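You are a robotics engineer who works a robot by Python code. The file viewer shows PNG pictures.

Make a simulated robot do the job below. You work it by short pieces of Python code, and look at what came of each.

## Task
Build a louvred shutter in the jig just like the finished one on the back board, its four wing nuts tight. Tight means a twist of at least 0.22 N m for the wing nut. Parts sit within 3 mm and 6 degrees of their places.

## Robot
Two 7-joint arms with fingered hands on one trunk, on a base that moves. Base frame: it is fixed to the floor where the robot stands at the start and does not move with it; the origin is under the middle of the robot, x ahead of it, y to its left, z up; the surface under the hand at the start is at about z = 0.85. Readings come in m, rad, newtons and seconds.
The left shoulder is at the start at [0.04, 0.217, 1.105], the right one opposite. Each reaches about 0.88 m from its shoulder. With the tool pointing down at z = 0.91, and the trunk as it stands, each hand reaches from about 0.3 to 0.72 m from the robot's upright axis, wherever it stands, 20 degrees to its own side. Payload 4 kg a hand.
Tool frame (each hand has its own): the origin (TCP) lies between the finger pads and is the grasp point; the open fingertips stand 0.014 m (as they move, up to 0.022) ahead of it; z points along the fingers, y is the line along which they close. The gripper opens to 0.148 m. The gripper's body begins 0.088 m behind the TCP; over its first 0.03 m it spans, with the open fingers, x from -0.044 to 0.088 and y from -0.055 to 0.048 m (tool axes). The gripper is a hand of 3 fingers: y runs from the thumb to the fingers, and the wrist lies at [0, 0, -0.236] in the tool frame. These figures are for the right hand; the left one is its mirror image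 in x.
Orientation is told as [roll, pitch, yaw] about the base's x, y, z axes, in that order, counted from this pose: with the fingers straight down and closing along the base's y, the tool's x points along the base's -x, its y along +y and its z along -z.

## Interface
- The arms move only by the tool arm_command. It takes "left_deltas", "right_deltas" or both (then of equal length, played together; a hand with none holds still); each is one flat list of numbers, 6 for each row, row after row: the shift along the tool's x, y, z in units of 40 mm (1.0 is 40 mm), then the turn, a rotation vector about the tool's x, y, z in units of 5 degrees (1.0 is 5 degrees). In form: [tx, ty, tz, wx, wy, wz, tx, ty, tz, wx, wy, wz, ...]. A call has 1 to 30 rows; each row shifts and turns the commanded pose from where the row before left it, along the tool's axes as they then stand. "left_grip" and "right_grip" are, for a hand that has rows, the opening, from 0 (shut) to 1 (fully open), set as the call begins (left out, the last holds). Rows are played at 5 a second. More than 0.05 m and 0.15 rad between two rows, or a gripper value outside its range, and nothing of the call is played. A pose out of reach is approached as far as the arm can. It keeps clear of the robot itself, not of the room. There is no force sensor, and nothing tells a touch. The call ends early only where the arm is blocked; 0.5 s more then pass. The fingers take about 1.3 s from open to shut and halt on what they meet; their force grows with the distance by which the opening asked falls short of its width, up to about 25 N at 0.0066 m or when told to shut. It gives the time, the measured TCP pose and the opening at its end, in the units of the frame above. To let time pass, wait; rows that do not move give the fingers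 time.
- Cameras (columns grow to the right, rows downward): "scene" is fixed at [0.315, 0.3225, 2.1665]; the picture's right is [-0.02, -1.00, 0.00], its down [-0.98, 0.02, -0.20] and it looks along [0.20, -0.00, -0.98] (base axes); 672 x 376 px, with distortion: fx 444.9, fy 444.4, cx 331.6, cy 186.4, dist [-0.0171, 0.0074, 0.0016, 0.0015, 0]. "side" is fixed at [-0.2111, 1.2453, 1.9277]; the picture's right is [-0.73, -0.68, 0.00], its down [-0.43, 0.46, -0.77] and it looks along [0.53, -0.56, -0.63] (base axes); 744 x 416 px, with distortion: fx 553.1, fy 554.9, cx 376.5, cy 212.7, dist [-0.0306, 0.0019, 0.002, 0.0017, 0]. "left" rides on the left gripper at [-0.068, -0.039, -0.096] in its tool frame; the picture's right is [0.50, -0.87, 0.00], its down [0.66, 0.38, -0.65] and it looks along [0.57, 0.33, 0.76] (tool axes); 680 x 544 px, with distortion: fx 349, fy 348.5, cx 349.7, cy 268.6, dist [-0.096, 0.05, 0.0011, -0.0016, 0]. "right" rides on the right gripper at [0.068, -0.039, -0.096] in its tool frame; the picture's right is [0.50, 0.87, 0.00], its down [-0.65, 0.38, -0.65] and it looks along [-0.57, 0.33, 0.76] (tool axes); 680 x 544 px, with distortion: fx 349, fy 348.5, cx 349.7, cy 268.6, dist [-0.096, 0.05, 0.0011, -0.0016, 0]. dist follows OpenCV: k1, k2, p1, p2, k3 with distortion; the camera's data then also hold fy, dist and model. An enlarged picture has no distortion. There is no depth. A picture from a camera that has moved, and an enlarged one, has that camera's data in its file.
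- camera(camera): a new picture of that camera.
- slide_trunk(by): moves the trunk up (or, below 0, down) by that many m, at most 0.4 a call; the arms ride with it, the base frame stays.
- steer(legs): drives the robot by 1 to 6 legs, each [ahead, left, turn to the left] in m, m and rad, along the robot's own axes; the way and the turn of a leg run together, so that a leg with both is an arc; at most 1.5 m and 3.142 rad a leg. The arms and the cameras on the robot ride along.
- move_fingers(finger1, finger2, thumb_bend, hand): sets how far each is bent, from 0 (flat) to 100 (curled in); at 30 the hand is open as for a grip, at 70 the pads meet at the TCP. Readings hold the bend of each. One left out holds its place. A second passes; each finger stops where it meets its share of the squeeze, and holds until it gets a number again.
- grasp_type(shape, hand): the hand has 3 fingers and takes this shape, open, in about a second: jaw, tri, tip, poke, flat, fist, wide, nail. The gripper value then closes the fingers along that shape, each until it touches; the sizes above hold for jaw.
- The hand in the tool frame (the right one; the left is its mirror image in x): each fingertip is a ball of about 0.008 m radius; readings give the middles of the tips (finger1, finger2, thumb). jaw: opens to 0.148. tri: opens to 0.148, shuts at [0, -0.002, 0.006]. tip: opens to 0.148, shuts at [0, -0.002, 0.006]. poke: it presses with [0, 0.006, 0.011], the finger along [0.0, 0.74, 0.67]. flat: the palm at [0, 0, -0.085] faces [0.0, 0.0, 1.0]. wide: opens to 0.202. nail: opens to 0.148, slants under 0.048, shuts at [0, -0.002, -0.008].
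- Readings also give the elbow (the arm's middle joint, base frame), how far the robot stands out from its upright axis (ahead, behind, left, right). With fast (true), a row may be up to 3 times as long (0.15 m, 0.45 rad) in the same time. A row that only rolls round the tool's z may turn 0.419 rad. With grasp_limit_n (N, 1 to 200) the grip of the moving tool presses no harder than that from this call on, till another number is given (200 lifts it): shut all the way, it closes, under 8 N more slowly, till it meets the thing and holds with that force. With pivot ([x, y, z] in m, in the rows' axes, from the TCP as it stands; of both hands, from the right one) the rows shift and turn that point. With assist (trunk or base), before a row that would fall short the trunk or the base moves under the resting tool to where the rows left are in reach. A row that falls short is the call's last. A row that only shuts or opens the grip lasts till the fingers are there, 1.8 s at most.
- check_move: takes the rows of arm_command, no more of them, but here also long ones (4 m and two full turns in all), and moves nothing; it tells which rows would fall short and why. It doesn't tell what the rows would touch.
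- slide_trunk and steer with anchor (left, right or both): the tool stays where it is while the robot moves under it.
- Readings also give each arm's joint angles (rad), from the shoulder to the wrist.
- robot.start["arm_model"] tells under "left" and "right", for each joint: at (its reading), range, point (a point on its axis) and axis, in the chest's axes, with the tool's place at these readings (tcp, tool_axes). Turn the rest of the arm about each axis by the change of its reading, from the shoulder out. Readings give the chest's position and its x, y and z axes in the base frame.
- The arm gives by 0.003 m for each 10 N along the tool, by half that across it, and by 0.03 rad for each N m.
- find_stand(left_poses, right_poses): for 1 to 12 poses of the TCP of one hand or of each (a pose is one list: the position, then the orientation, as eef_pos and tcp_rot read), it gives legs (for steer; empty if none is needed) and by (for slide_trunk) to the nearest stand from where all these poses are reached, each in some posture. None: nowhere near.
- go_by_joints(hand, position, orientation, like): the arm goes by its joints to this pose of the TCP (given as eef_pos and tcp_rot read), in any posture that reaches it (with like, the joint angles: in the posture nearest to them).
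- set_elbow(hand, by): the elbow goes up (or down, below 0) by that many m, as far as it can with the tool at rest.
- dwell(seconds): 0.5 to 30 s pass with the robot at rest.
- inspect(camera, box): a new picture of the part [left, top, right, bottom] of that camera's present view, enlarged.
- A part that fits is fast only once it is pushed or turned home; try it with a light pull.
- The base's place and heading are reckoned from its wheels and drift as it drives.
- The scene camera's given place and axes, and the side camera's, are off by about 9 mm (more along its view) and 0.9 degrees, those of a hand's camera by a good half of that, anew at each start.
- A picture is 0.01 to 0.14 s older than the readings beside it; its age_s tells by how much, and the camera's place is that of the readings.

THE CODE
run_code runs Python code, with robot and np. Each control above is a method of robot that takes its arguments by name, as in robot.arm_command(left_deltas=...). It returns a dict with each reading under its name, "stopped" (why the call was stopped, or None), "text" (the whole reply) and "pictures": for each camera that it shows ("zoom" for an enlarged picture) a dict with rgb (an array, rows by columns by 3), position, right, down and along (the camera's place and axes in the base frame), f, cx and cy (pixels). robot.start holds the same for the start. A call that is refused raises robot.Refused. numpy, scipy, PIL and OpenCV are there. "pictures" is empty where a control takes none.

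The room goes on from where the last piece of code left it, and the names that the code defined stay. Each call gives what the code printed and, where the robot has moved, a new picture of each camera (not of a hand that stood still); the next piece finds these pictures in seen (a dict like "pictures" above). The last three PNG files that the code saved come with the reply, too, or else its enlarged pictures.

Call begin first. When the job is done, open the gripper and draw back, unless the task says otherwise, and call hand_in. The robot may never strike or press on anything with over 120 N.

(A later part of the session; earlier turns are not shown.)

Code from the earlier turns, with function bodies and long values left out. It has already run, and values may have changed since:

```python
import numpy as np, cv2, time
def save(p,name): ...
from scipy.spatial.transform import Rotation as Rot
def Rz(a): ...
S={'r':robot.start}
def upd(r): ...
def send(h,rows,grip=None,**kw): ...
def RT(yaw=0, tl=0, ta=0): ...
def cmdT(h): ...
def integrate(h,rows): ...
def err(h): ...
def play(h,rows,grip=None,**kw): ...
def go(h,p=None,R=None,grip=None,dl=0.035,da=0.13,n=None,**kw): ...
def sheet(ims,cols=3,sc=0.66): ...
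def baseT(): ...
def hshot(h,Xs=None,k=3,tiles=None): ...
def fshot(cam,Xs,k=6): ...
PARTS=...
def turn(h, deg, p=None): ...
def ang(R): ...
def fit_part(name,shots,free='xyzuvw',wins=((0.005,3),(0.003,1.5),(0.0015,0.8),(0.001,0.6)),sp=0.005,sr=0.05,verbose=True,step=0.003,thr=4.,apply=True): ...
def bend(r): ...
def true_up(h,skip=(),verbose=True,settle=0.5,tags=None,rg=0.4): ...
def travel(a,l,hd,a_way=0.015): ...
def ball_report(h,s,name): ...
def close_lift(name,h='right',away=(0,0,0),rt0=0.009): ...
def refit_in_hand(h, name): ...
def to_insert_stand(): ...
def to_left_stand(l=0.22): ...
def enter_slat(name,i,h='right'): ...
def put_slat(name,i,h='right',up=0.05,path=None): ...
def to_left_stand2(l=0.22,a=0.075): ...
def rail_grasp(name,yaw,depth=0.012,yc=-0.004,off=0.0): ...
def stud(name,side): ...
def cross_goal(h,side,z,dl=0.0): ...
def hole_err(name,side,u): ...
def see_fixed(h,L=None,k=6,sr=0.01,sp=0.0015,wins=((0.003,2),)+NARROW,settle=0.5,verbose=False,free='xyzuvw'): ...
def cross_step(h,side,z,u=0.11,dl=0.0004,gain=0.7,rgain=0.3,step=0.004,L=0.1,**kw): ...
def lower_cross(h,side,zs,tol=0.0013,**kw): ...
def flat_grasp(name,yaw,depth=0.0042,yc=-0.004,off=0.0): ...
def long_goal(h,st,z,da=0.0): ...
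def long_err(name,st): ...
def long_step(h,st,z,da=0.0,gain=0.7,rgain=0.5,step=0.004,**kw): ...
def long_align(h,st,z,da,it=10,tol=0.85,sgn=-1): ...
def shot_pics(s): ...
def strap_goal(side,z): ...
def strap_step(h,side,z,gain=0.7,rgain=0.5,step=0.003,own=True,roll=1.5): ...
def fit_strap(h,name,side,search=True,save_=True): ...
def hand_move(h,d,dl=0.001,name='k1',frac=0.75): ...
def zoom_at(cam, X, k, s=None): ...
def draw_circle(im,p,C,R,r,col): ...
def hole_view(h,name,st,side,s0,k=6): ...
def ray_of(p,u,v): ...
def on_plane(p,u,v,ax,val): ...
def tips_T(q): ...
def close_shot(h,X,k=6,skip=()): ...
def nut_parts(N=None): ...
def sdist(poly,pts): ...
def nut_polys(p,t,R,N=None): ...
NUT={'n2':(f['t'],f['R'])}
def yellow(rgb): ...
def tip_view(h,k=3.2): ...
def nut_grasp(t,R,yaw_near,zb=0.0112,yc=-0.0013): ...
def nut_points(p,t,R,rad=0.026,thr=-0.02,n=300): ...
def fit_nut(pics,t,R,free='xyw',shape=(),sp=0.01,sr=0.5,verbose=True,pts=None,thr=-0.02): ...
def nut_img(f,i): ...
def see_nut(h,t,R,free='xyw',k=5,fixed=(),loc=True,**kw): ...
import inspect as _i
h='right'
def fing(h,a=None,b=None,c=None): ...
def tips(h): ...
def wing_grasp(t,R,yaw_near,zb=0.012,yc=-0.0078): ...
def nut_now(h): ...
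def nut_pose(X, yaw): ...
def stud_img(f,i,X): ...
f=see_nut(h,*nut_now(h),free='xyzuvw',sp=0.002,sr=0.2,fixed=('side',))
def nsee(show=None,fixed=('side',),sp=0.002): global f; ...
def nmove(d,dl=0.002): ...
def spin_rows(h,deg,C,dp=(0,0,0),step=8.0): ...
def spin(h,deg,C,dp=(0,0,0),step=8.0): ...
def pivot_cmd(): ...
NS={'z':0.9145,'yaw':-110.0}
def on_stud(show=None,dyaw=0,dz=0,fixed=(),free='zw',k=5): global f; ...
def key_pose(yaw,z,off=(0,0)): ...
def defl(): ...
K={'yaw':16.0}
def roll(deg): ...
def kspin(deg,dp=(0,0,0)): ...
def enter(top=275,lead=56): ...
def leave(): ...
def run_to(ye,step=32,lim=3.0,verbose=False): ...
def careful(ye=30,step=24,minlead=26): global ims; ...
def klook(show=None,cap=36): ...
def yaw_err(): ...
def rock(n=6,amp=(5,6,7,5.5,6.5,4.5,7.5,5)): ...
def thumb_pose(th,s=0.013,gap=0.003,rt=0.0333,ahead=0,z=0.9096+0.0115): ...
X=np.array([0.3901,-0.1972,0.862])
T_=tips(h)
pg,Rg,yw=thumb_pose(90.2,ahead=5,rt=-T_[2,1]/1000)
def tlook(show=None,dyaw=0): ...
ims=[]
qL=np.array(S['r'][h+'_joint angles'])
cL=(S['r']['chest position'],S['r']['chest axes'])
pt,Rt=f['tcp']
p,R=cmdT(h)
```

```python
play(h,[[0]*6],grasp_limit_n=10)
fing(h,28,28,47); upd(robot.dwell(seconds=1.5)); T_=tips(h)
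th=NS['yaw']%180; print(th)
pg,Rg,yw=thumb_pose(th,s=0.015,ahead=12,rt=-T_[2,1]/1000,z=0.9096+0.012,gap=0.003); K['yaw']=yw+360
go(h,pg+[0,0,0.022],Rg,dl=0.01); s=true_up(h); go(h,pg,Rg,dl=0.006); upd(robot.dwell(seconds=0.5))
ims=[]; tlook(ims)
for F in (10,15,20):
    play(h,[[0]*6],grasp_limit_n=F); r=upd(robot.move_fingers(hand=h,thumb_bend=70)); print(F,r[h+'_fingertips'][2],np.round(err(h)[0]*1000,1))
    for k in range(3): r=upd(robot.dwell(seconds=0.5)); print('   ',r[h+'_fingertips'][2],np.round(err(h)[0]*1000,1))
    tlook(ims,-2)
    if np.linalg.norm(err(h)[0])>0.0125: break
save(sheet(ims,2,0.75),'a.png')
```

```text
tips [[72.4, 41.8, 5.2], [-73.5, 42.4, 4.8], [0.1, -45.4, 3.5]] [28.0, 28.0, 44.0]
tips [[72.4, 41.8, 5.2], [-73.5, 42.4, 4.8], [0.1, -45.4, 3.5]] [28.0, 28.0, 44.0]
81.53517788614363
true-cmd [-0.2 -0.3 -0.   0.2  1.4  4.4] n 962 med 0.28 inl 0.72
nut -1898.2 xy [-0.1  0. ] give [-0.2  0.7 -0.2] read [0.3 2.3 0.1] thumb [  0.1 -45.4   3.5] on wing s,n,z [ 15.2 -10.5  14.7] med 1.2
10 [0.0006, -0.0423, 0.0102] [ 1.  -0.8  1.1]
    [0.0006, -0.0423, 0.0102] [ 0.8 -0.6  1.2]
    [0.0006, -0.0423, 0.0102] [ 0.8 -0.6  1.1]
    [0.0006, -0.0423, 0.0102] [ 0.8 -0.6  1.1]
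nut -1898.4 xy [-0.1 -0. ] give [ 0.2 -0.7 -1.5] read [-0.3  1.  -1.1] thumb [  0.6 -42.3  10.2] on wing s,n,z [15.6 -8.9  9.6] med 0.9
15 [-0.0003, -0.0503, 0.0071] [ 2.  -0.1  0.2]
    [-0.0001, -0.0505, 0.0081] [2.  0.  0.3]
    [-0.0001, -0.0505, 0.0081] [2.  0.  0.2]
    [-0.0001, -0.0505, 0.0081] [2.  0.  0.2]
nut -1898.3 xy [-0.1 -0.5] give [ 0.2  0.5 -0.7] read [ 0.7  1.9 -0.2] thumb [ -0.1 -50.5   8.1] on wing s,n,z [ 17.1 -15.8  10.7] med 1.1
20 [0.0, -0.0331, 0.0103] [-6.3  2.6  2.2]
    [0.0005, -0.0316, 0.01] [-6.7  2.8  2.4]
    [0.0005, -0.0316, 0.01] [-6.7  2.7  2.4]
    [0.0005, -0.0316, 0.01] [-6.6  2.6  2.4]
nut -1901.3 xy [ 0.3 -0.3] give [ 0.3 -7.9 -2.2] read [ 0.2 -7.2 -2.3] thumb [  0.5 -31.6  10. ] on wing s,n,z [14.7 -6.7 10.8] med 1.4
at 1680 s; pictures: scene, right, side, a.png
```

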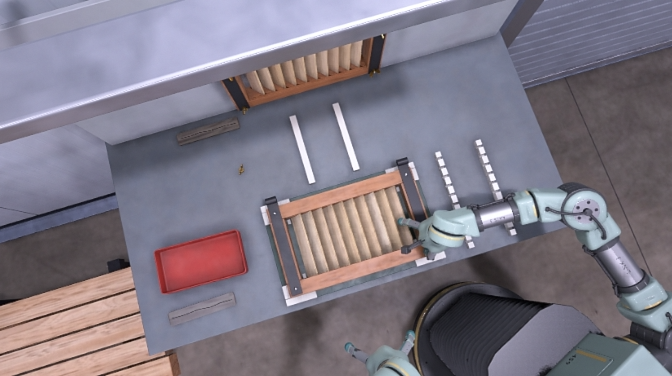

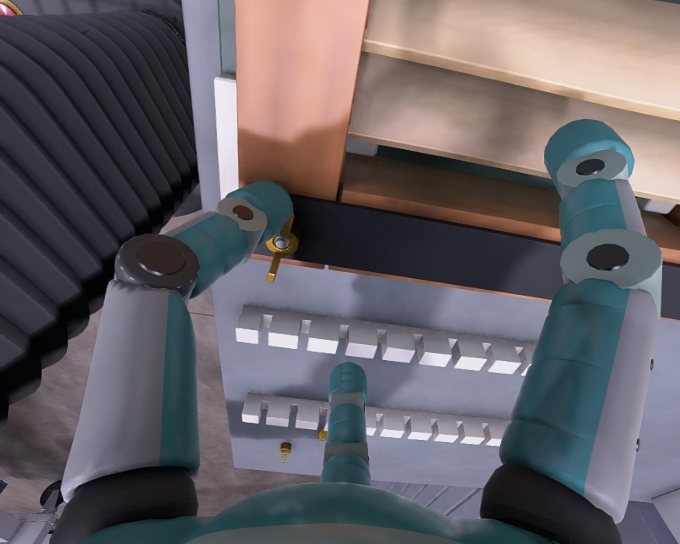

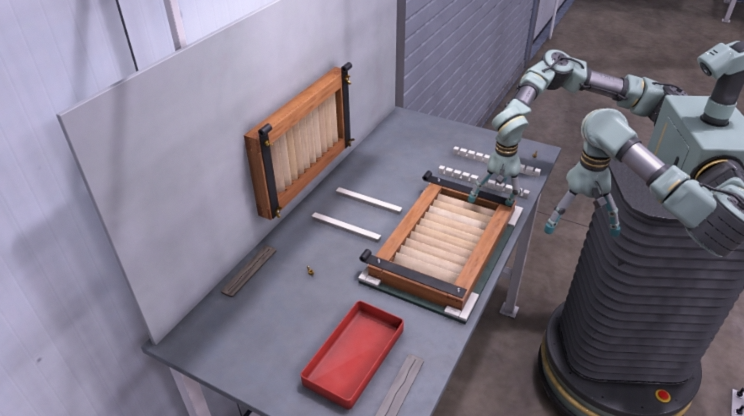

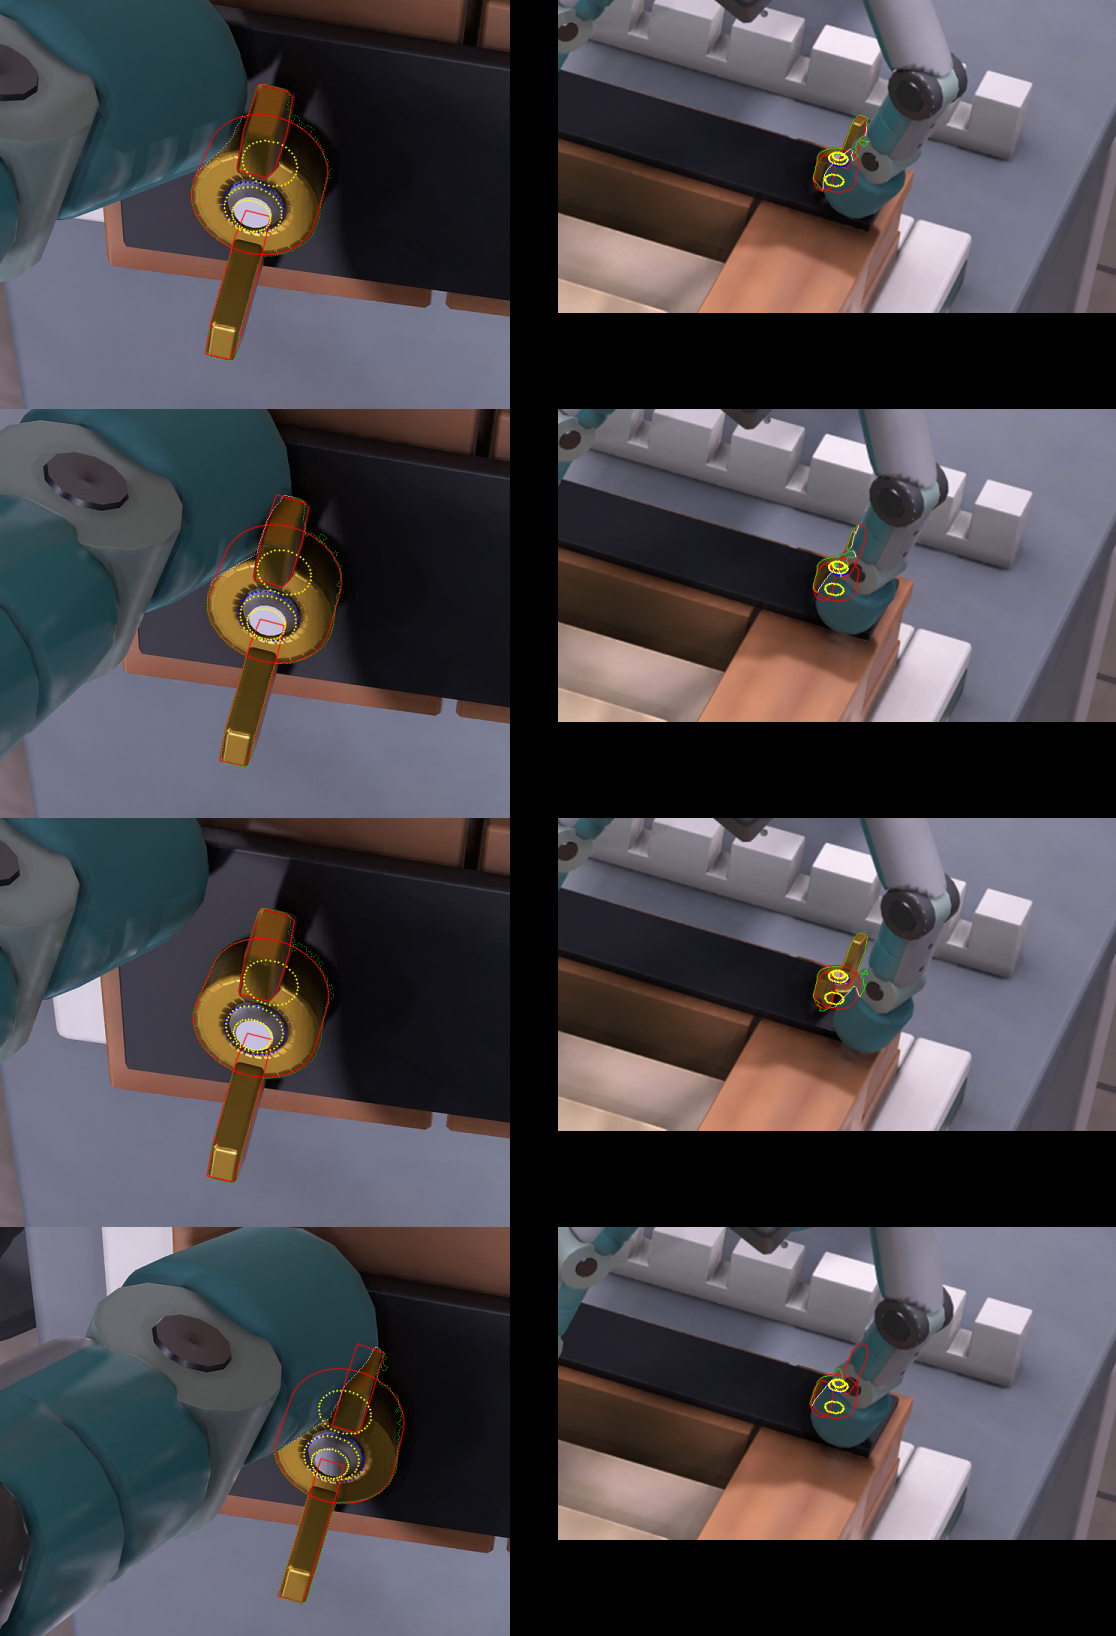

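```python
upd(robot.move_fingers(hand=h,thumb_bend=47)); upd(robot.dwell(seconds=0.5))
p,R=cmdT(h); go(h,p+[0,0,0.025],R,dl=0.01)
play(h,[[0]*6],grasp_limit_n=25)
fing(h,22,22,62); upd(robot.dwell(seconds=1.5)); T_=tips(h)
th=NS['yaw']%180; print(th)
pg,Rg,yw=thumb_pose(th,s=0.0152,ahead=15,rt=-T_[2,1]/1000,z=0.9096+0.0125+(T_[2,2]/1000-0.006),gap=0.002); K['yaw']=yw+360
go(h,pg+[0,0,0.022],Rg,dl=0.01); s=true_up(h); go(h,pg,Rg,dl=0.006); upd(robot.dwell(seconds=0.5))
ims=[]; tlook(ims)
for k in range(5):
    p,R=cmdT(h); go(h,p+R[:,1]*0.003,R,dl=0.002) if False else (send(h,[[0,0.0375,0,0,0,0]]*2,None),integrate(h,[[0,0.0375,0,0,0,0]]*2))
    upd(robot.dwell(seconds=0.5)); ims=ims[:2]; tlook(ims,-2)
save(sheet(ims,2,0.9),'a.png')
```

```text
tips [[79.1, 46.2, 1.9], [-79.5, 45.7, 2.3], [-0.3, -20.0, 4.8]] [22.0, 22.0, 63.0]
tips [[79.1, 46.2, 1.9], [-79.5, 45.7, 2.3], [0.3, -21.0, 5.4]] [22.0, 22.0, 63.0]
78.66273109635154
true-cmd [0.5 0.1 1.3 1.  0.1 2.5] n 865 med 0.30 inl 0.73
nut -1899.8 xy [ 0.3 -0.1] give [ 0.4 -0.7  1.8] read [ 0.2 -0.5  2.2] thumb [ -0.2 -18.3   1.7] on wing s,n,z [15.6 -8.2 14.4] med 1.4
nut -1900.5 xy [ 0.3 -0.1] give [ 0.4 -4.3  0.6] read [ 0.8 -3.3  1.6] thumb [  0.1 -16.3   2.6] on wing s,n,z [15.3 -7.1 14.7] med 1.4
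nut -1900.8 xy [ 0.4 -0.1] give [-0.3 -6.9 -1. ] read [-0.6 -6.7 -1.1] thumb [ -0.5 -17.3   5.6] on wing s,n,z [14.1 -8.2 13.4] med 1.4
nut -1902.7 xy [ 0.4 -0.2] give [ 0.1 -6.6 -0.1] read [ 0.2 -5.  -0.6] thumb [  0.3 -20.3   3.3] on wing s,n,z [15.1 -8.1 14.8] med 1.5
nut -1909.5 xy [ 0.4 -0.2] give [ 0.5 -6.4  0.2] read [ 0.7 -4.9  1.3] thumb [ -0.8 -21.8   4.9] on wing s,n,z [13.1 -8.3 12.9] med 1.4
nut -1916.5 xy [ 0.4 -0.2] give [ 0.6 -9.2 -0.1] read [ 0.2 -8.3 -1.2] thumb [ -0.1 -19.1   3.7] on wing s,n,z [12.8 -6.8 14.4] med 0.7
at 1696 s; pictures: scene, right, side, a.png
```

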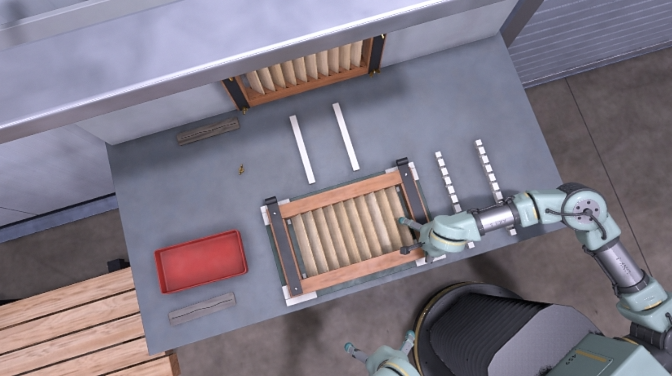

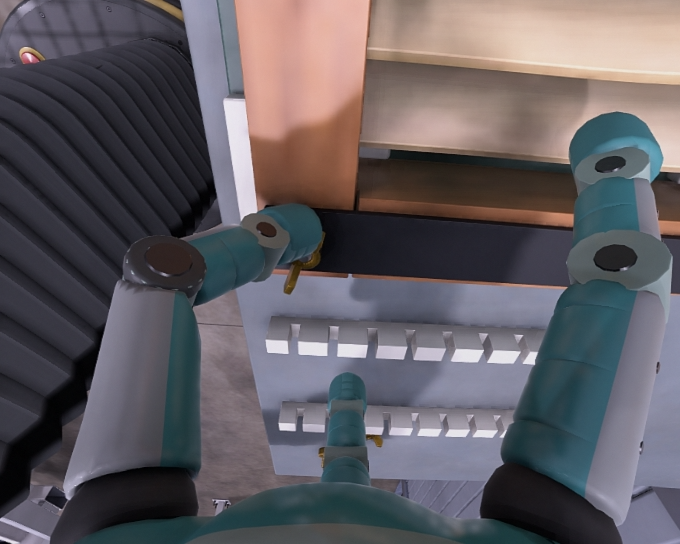

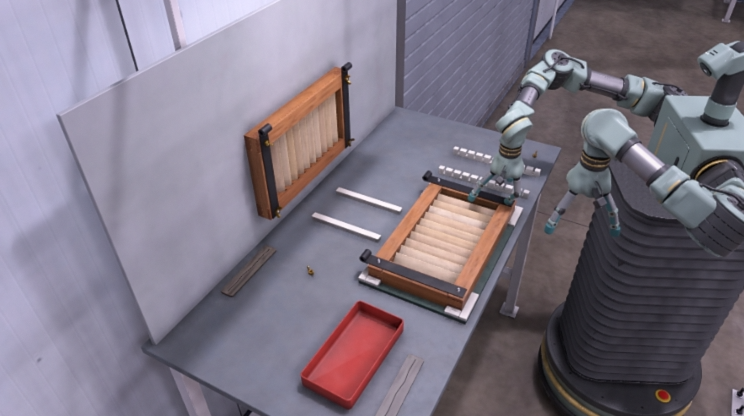

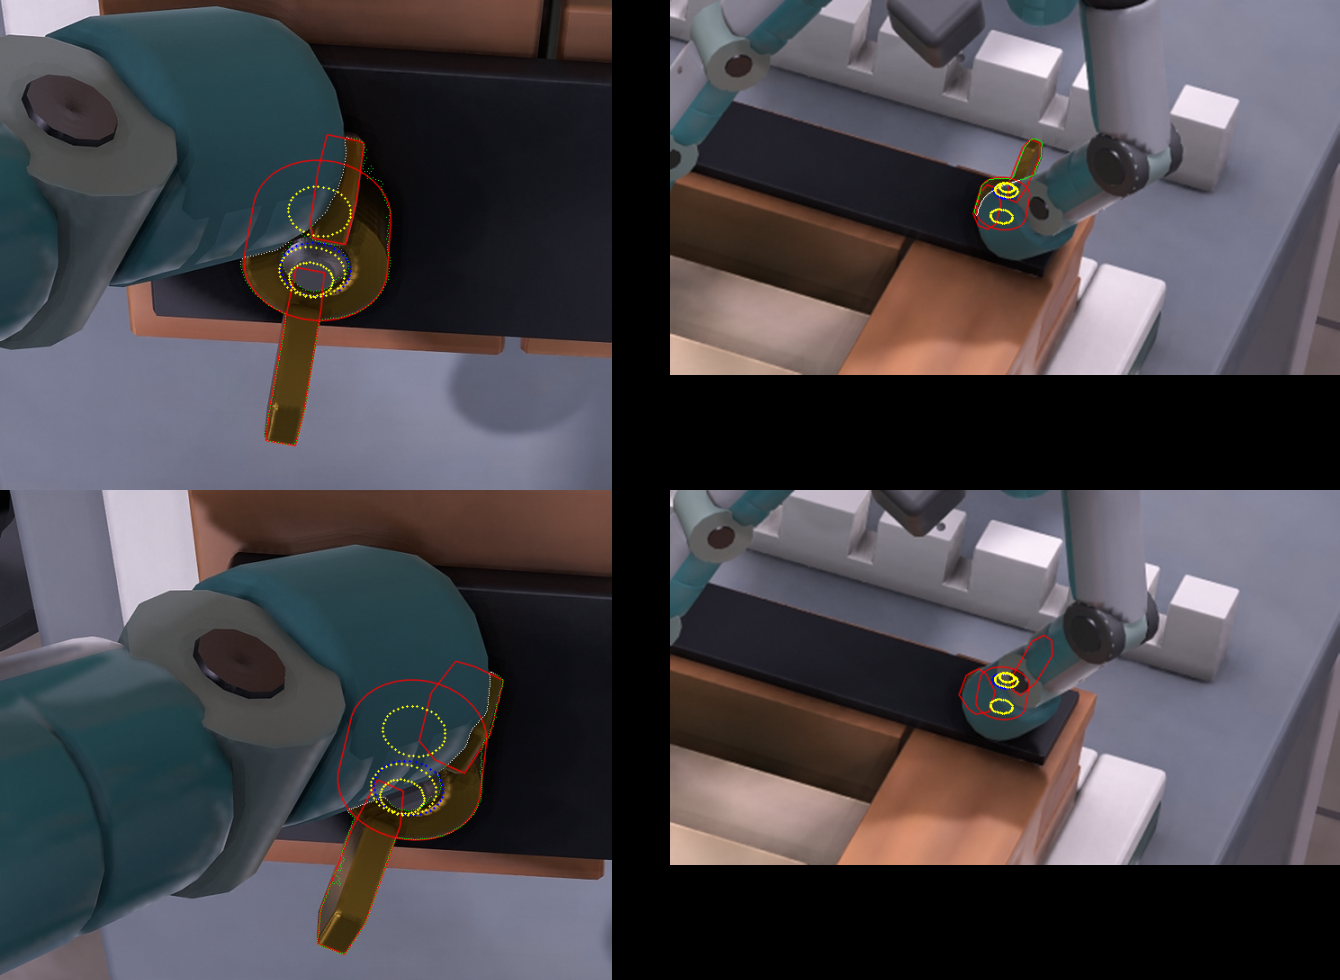

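```python
def quiet(fn,*a,**k):
    import io,contextlib
    with contextlib.redirect_stdout(io.StringIO()): return fn(*a,**k)
def tlook(show=None,dyaw=0,fixed=()):
    NS['z']=0.9096; quiet(on_stud,show,dyaw,0,free='xyw',fixed=fixed)
    pt,Rt=f['tcp']; T_=np.array(S['r'][h+'_fingertips'])[2]; B=pt+Rt@T_-f['t']; th=np.radians(NS['yaw']); e=np.array([np.cos(th),np.sin(th),0]); e*=np.sign(e@B); n=np.array([e[1],-e[0],0])
    g=pt-cmdT(h)[0]; K.update(e=e,n=n,s=B@e,give=-(g@n),bz=B[2])
    print('nut %.1f'%NS['yaw'],'xy',np.round((f['t']-X)[:2]*1000,1),'give',np.round(Rt.T@g*1000,1),'thumb',np.round(T_*1000,1),'s,n,z',np.round(np.array([B@e,B@n,B[2]])*1000,1),'med %.1f'%f['med'],'T~%.2f'%(-(g@n)/0.00043*(B@e)))
ims=[]; tlook(ims)
for k in range(4):
    dp=K['e']*np.clip(0.0138-K['s'],-0.0007,0.0007)+[0,0,np.clip(0.013-K['bz'],-0.0005,0.0005)]
    quiet(spin,h,-8,X,dp=dp,step=4); K['yaw']-=8; upd(robot.dwell(seconds=0.5)); ims=ims[:1]+ims[1:][-2:]; tlook(ims,-6)
    if K['give']>0.0125: break
save(sheet(ims,2,0.9),'a.png')
```

```text
nut -1916.4 xy [ 0.4 -0.2] give [ 0.6 -9.2 -0.1] thumb [ -0.1 -19.1   3.7] s,n,z [12.8 -6.9 14.5] med 0.8 T~0.27
nut -1919.6 xy [ 0.4 -0.6] give [ 0.1 -9.7 -1.4] thumb [ -0.5 -19.8   4.7] s,n,z [13.5 -7.2 14.2] med 1.2 T~0.30
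nut -1923.4 xy [ 0.2 -1.5] give [-0.9 -9.6 -2.2] thumb [  0.3 -21.3   4.9] s,n,z [15.1 -8.  14.5] med 1.4 T~0.34
nut -1924.9 xy [ 0.  -1.5] give [-1.3 -9.8 -2.8] thumb [  0.1 -22.3   5.5] s,n,z [14.7 -7.7 14.2] med 1.6 T~0.34
nut -1926.4 xy [-0.1 -1. ] give [-1.  -9.2 -4.4] thumb [  0.  -23.8   7.1] s,n,z [14.9 -6.4 13.7] med 0.9 T~0.31
at 1702 s; pictures: scene, right, side, a.png
```

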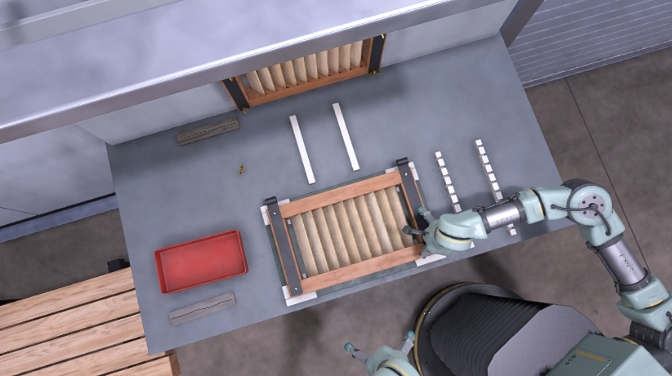

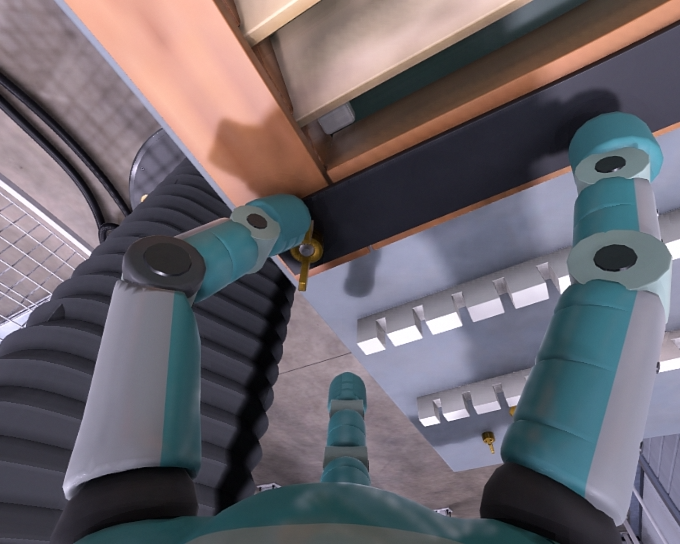

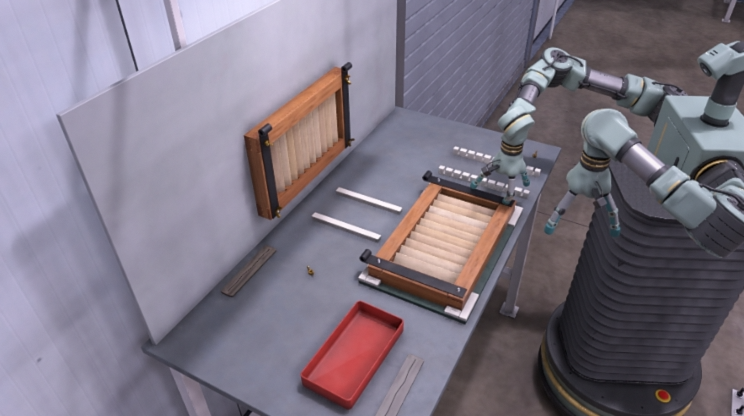

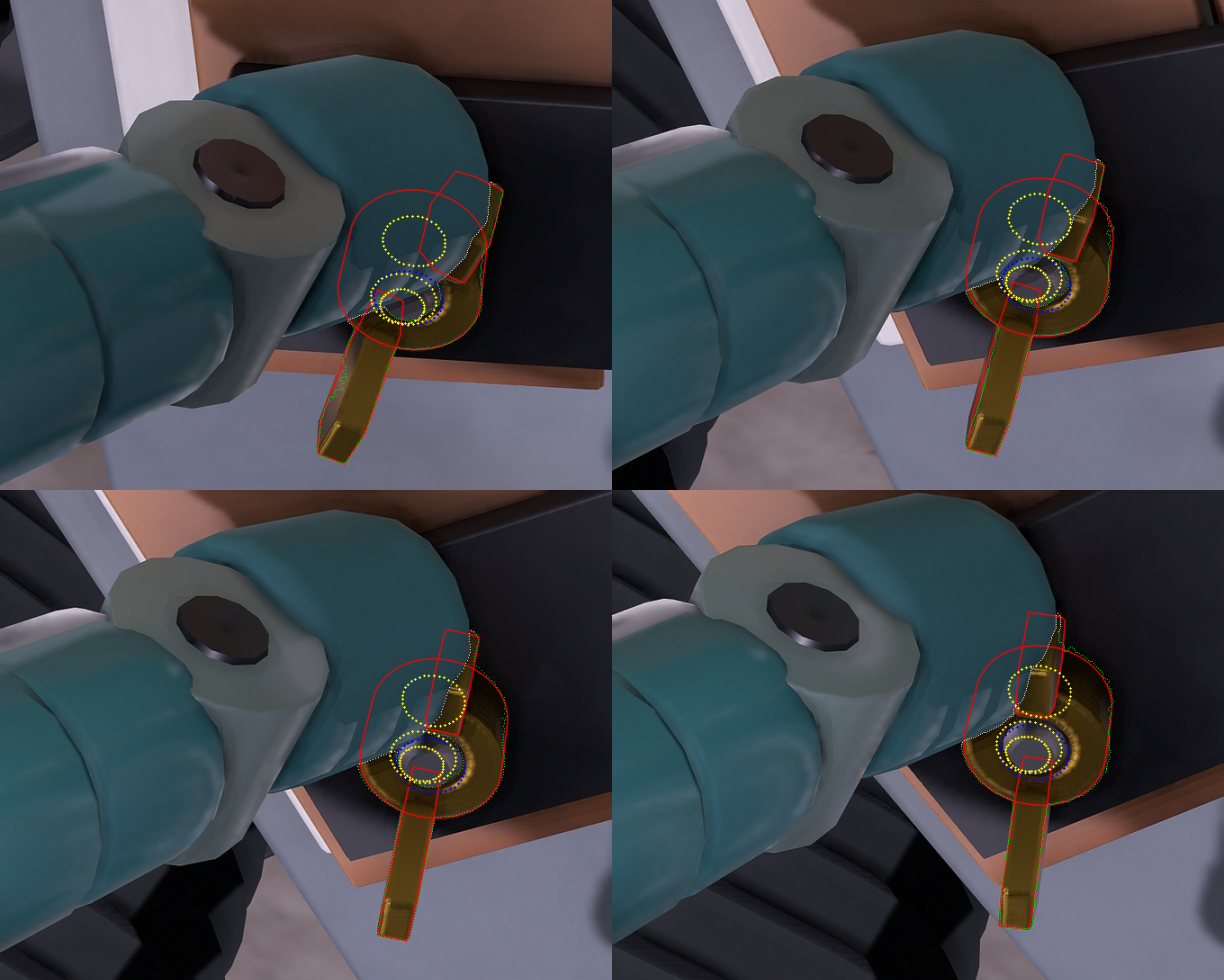

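```python
def tback(d=0.016):
    rows=[[0,-d/4/0.04,0,0,0,0]]*4; send(h,rows,None); integrate(h,rows); upd(robot.dwell(seconds=0.5))
tback(); ims=[]; tlook(ims)
p,R=cmdT(h); go(h,p+[0,0,0.06],R,dl=0.01)
play(h,[[0]*6],grasp_limit_n=5); upd(robot.grasp_type(shape='jaw',hand=h)); upd(robot.dwell(seconds=1)); tips(h)
s=true_up(h); on_stud(ims,free='xyw',fixed=('side',))
def check_parts(names,shots,apply=True):
    for n in names: fit_part(n,shots,free='xyw',sp=0.0015,sr=0.005,wins=((0.003,1.5),(0.0015,0.8),(0.001,0.6)),apply=apply)
sh2=[fshot(c,[np.array([a,l,0.9]) for a in (0.5,) for l in (-0.13,0.13)],4) for c in ('side','scene')]
check_parts(('A','B','s1','s2','k1','k2','r1','r2'),sh2,apply=False)
save(sheet(ims+[sh2[1].pic(0)['rgb'],sh2[1].pic(1)['rgb']],2,0.9),'a.png')
```

```text
nut -1926.1 xy [-0.  -1.4] give [-0.1 -1.7 -0. ] thumb [ -0.3 -17.3   4.4] s,n,z [16.9 -8.2 11.6] med 1.4 T~0.06
tips [[71.2, 40.6, 6.1], [-71.1, 41.2, 6.0], [0.4, -82.0, 6.2]] [30.0, 30.0, 30.0]
true-cmd [-0.2  2.3 -0.7 -0.1  1.2  0.3] n 718 med 0.53 inl 0.54
nut [ 390.3 -197.9  909.6] [0.0, 0.0, -124.8] n [339, 206] med 1.25 inl 0.78
   in hand [-13.4  -3.5  75.2] axis [-0.1 -0. ] yaw -23.6
   z 909.60 yaw -1924.8 tcp-cmd [ 0. -0.  0.] q7 -1.073
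A at [0.3896 0.0005 0.862 ] [  0.     0.   -90.02] moved [-0.9 -0.3  0.   0.   0.  -0.6] sd [0.1 0.4 1. ] n [22, 92] med 0.14
B at [0.6088 0.0014 0.862 ] [  0.     0.   -90.01] moved [-1.3  0.6  0.   0.   0.   0.1] sd [0.1 0.4 1.2] n [62, 23] med 0.45
s1 at [0.3894 0.0002 0.9052] [ 0.    0.03 90.01] moved [ 0.1 -0.5  0.   0.   0.   0. ] sd [0.  0.2 0.5] n [152, 187] med 0.21
s2 at [0.6112 0.0011 0.9053] [ 0.    0.03 90.02] moved [-0.1 -0.3  0.   0.   0.  -0.1] sd [0.  0.2 0.4] n [339, 122] med 0.09
k1 at [0.5013 0.1986 0.9095] [-0.01  0.07  0.22] moved [-0.  -1.1  0.   0.   0.   4.6] sd [0.1 0.  0.6] n [302, 106] med 0.14
k2 at [ 0.5013 -0.1978  0.9094] [-0.33 -0.03 -0.27] moved [ 0.4 -1.6  0.   0.   0.  -5. ] sd [0.2 0.1 0.9] n [297, 47] med 0.05
r1 at [0.5001 0.1988 0.8622] [  -0.07    0.08 -179.82] moved [ 0.1 -0.7  0.   0.   0.   1.2] sd [0.2 0.1 1.1] n [228, 61] med 0.12
r2 at [ 0.5008 -0.1972  0.8625] [  0.07  -0.1  179.94] moved [0.  1.  0.  0.  0.  0.9] sd [0.3 0.1 1.9] n [124, 29] med 0.12
at 1709 s; pictures: scene, right, side, a.png
```

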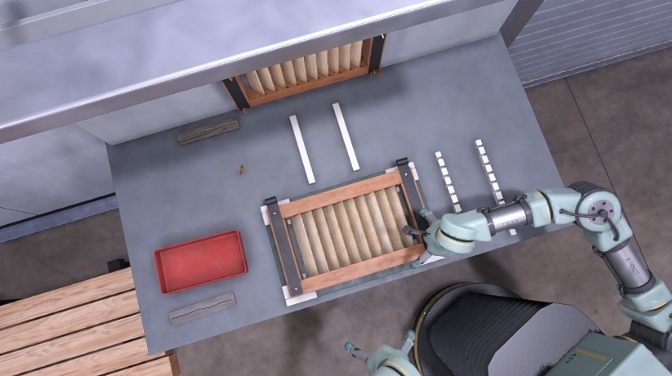

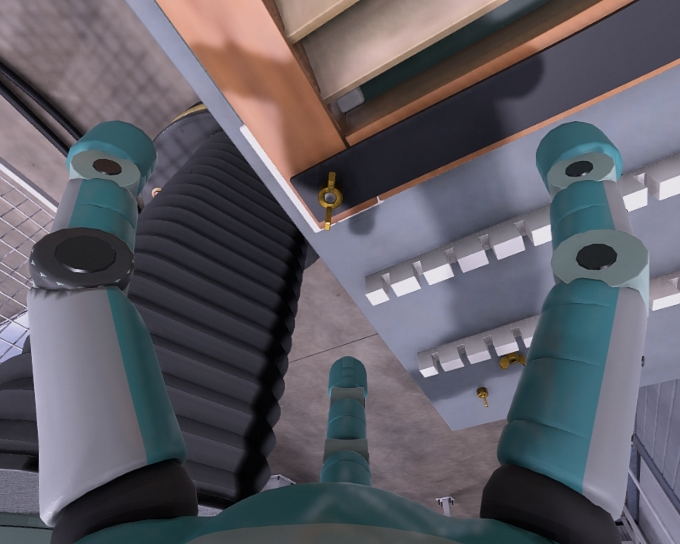

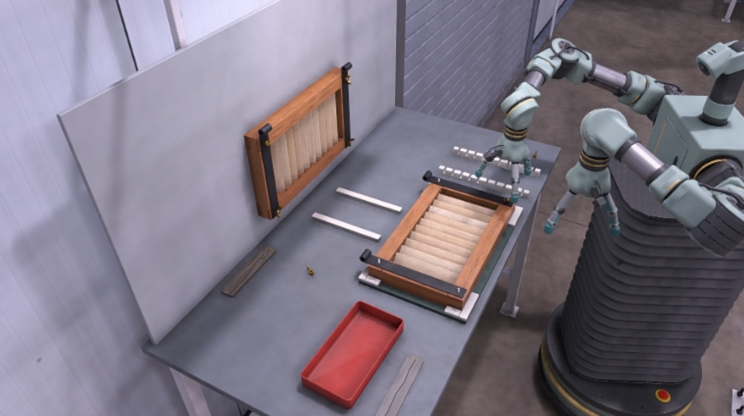

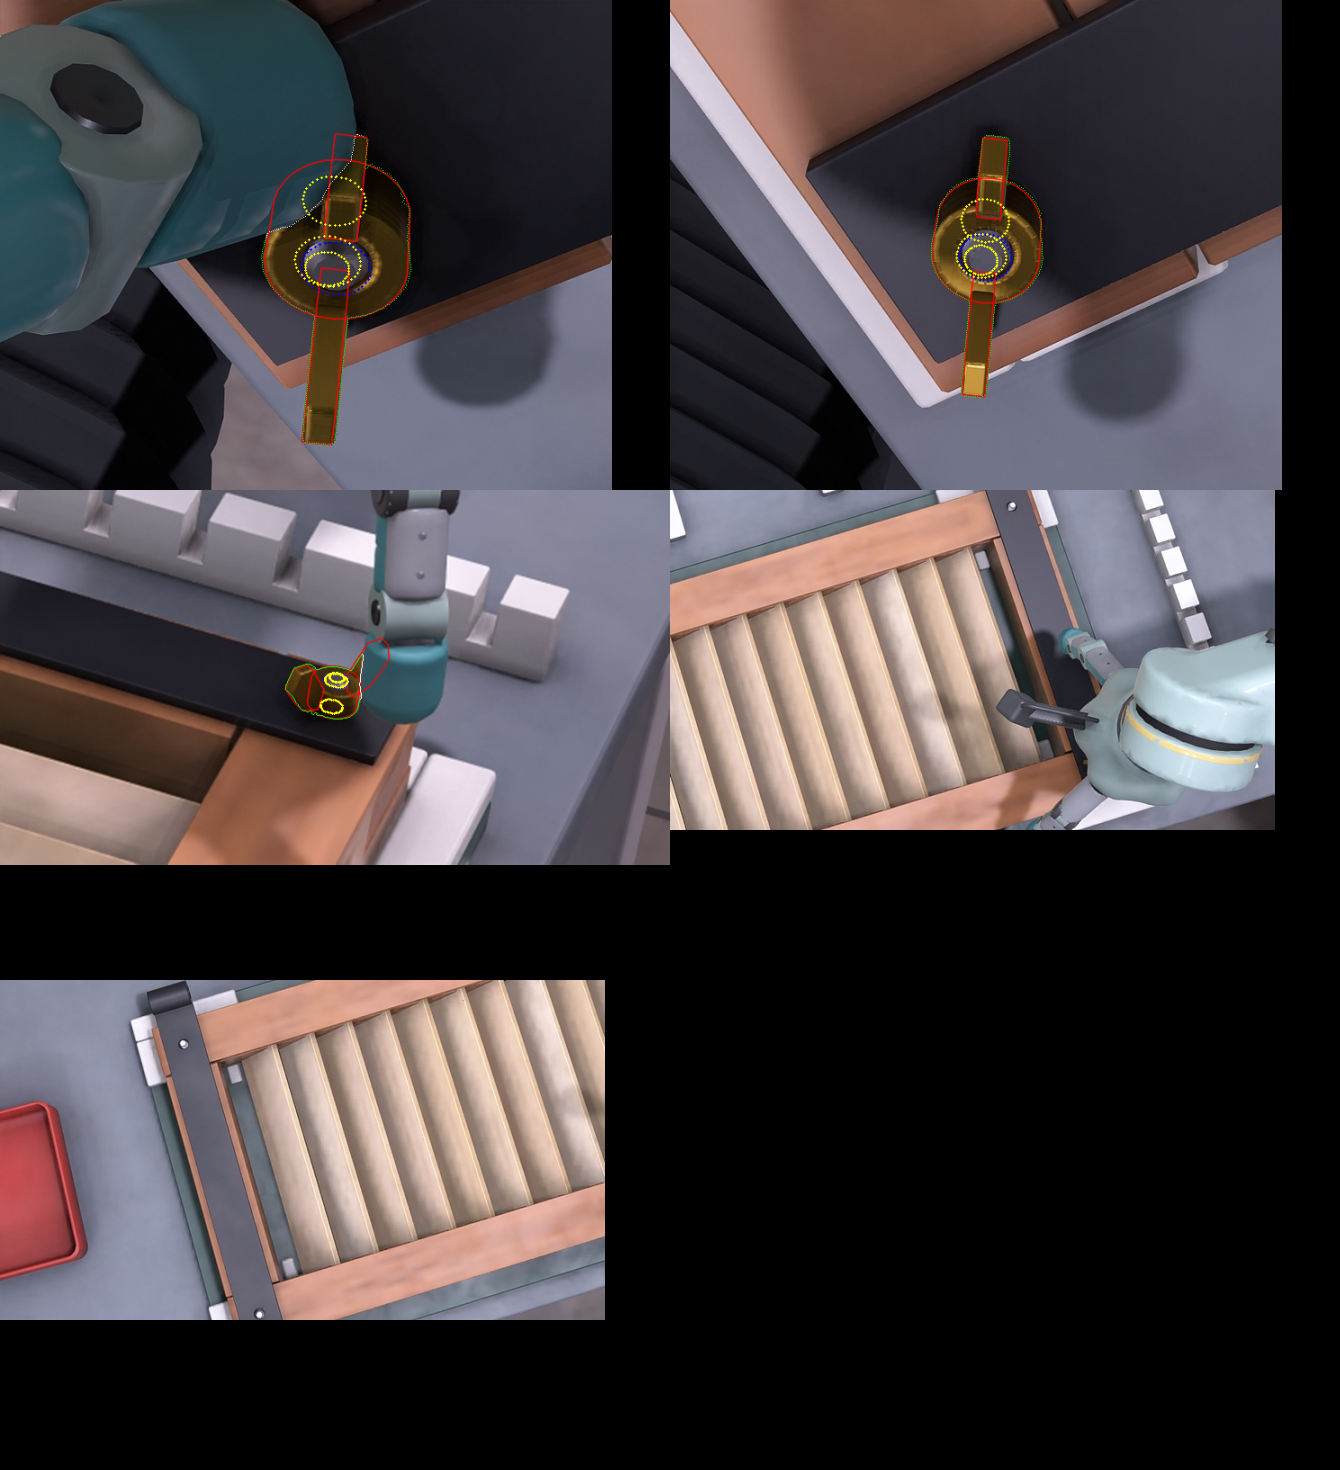

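```python
check_parts(('s1','s2','k1','k2','r1','r2'),sh2,apply=True)
k_,t_,R_=PARTS['A']; PARTS['A']=(k_,np.array([0.3903,0.0001,0.862]),R_)
LOG={'A-':dict(start=11,seat=-1800,final=-1925)}
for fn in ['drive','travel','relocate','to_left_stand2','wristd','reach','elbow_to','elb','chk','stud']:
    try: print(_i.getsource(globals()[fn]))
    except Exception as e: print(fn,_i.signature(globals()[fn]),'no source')
print(baseT())
p,R=cmdT(h); go(h,[p[0],p[1],1.0],R); turn(h,180-K['yaw'],[0.43,-0.50,0.96]); K['yaw']=180; go(h,None,RT(180))
print(S['r'][h+'_joint angles'],S['r'][h+'_elbow'])
```

```text
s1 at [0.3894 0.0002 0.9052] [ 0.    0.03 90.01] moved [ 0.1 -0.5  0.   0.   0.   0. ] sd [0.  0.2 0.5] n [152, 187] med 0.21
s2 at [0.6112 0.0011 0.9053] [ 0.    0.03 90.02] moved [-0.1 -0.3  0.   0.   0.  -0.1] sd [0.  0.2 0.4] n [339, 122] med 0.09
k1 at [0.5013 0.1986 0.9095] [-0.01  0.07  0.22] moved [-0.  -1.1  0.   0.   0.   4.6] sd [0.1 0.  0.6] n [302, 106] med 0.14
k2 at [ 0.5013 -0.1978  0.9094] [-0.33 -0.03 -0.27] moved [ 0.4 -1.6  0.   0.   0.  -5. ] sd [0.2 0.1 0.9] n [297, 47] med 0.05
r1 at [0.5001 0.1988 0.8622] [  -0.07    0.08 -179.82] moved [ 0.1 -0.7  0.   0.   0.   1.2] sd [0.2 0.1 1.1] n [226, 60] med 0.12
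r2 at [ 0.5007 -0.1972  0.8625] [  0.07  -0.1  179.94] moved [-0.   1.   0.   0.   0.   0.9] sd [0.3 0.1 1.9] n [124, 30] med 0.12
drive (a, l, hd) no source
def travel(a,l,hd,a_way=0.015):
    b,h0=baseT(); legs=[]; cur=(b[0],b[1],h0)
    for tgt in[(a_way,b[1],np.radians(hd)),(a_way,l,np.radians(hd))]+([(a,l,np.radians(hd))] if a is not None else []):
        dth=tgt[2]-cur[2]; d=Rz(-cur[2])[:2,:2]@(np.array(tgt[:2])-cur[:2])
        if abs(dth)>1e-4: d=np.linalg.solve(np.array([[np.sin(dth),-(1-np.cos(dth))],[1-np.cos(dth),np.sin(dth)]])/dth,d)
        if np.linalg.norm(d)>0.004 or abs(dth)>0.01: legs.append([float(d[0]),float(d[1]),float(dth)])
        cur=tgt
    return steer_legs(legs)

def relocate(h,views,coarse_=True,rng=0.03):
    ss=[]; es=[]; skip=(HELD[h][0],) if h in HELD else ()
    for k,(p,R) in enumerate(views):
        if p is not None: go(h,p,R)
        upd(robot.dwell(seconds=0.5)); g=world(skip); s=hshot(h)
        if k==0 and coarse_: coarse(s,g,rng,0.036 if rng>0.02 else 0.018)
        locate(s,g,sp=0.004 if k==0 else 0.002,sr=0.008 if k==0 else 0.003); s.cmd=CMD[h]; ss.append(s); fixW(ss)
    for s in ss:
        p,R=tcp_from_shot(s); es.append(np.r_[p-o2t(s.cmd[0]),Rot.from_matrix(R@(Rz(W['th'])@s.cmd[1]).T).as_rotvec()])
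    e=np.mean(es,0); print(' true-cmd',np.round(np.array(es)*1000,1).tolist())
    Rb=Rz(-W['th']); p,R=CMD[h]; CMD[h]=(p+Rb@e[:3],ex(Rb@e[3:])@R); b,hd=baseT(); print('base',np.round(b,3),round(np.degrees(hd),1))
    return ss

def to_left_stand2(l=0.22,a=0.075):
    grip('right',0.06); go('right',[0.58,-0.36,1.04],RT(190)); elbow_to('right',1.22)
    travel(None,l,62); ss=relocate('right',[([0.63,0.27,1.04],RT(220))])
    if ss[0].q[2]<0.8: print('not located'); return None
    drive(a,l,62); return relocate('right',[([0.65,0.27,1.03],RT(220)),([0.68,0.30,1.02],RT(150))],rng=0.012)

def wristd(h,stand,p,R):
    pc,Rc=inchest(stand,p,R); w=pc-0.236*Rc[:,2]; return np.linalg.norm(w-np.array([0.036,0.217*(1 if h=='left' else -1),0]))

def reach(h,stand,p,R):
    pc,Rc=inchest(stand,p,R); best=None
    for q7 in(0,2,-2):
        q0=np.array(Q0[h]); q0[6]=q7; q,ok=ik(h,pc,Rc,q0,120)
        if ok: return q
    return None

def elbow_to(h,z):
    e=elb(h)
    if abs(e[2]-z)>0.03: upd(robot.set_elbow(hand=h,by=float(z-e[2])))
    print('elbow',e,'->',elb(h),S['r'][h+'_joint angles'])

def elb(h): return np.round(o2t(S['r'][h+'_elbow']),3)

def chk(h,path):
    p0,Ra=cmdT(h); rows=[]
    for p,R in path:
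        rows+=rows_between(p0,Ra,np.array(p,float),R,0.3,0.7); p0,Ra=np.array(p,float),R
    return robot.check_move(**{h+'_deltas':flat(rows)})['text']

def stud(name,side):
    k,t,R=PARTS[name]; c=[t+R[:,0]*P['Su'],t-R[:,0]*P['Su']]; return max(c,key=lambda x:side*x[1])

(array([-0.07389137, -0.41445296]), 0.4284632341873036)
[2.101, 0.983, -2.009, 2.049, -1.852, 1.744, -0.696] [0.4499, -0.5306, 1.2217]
at 1714 s; pictures: scene, right, side
```

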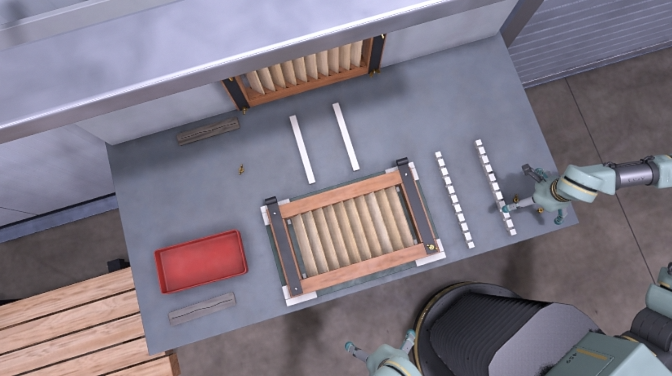

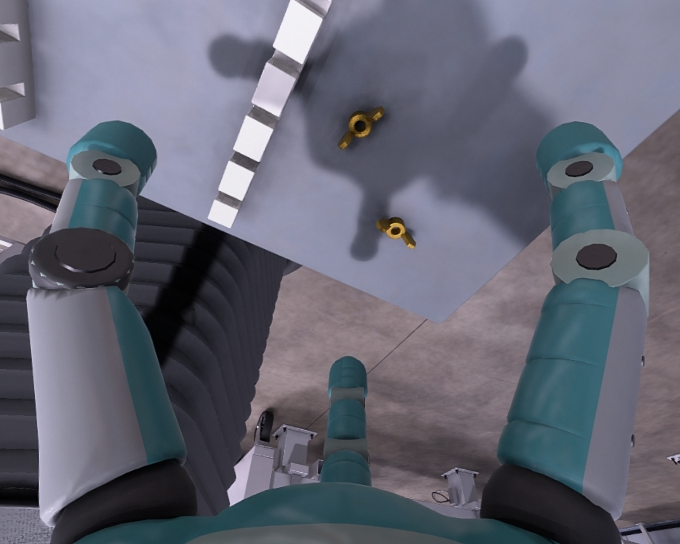

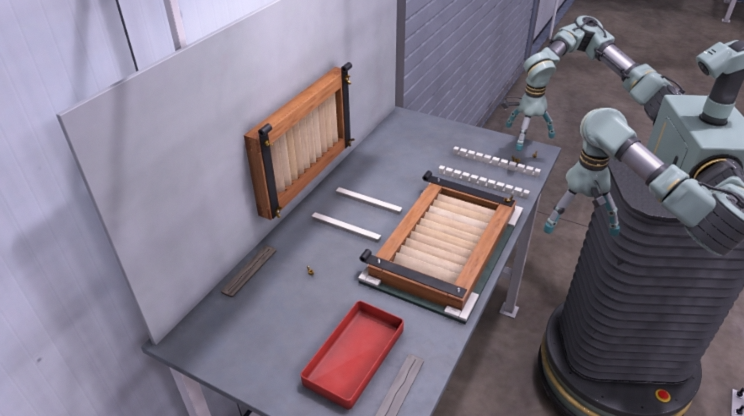

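```python
s=true_up(h); ims=[]
def find_nut(t0,s,k=6):
    z=hshot(h,[np.array(t0)+[0,0,0.008]],k); z.pos=s.pos; z.Rc=s.Rc; p=z.pic(0); best=None
    im=p['rgb'].astype(float); m=(im[...,0]>1.25*im[...,2]+10)&(im[...,1]>1.1*im[...,2]); 
    n,lab,st,cen=cv2.connectedComponentsWithStats(m.astype(np.uint8)); j=1+np.argmax(st[1:,4]); 
    t=np.array(on_plane(p,cen[j],0.858)).ravel()[:3].copy() if False else np.array(t0,float)
    for y in (0,45,90,135):
        f_=fit_nut([p],t,Rz(np.radians(y)),'xyw',verbose=False)
        f_=fit_nut([p],f_['t'],f_['R'],'xyw',verbose=False)
        if best is None or f_['med']<best['med']: best=f_
    print(np.round(best['t']*1000,1),np.round(ang(best['R']),1),best['med']); return best
for n,t0 in (('n3',[0.449,-0.497,0.85]),('n4',[0.40,-0.556,0.85])):
    f_=find_nut(t0,s); NUT[n]=(f_['t'],f_['R']); ims.append(nut_img(f_,0))
save(sheet(ims,2,1.0),'a.png')
```

```text
true-cmd [ 0.6 -2.3 -0.3  4.4 -1.1  4. ] n 104 med 0.13 inl 0.89
[ 449.9 -499.8  850. ] [  0.    0.  -18.5] 1.7844698126961478
[ 400.1 -559.   850. ] [ 0.   0.  87.3] 0.9240308627484127
at 1714 s; pictures: scene, side, a.png
```

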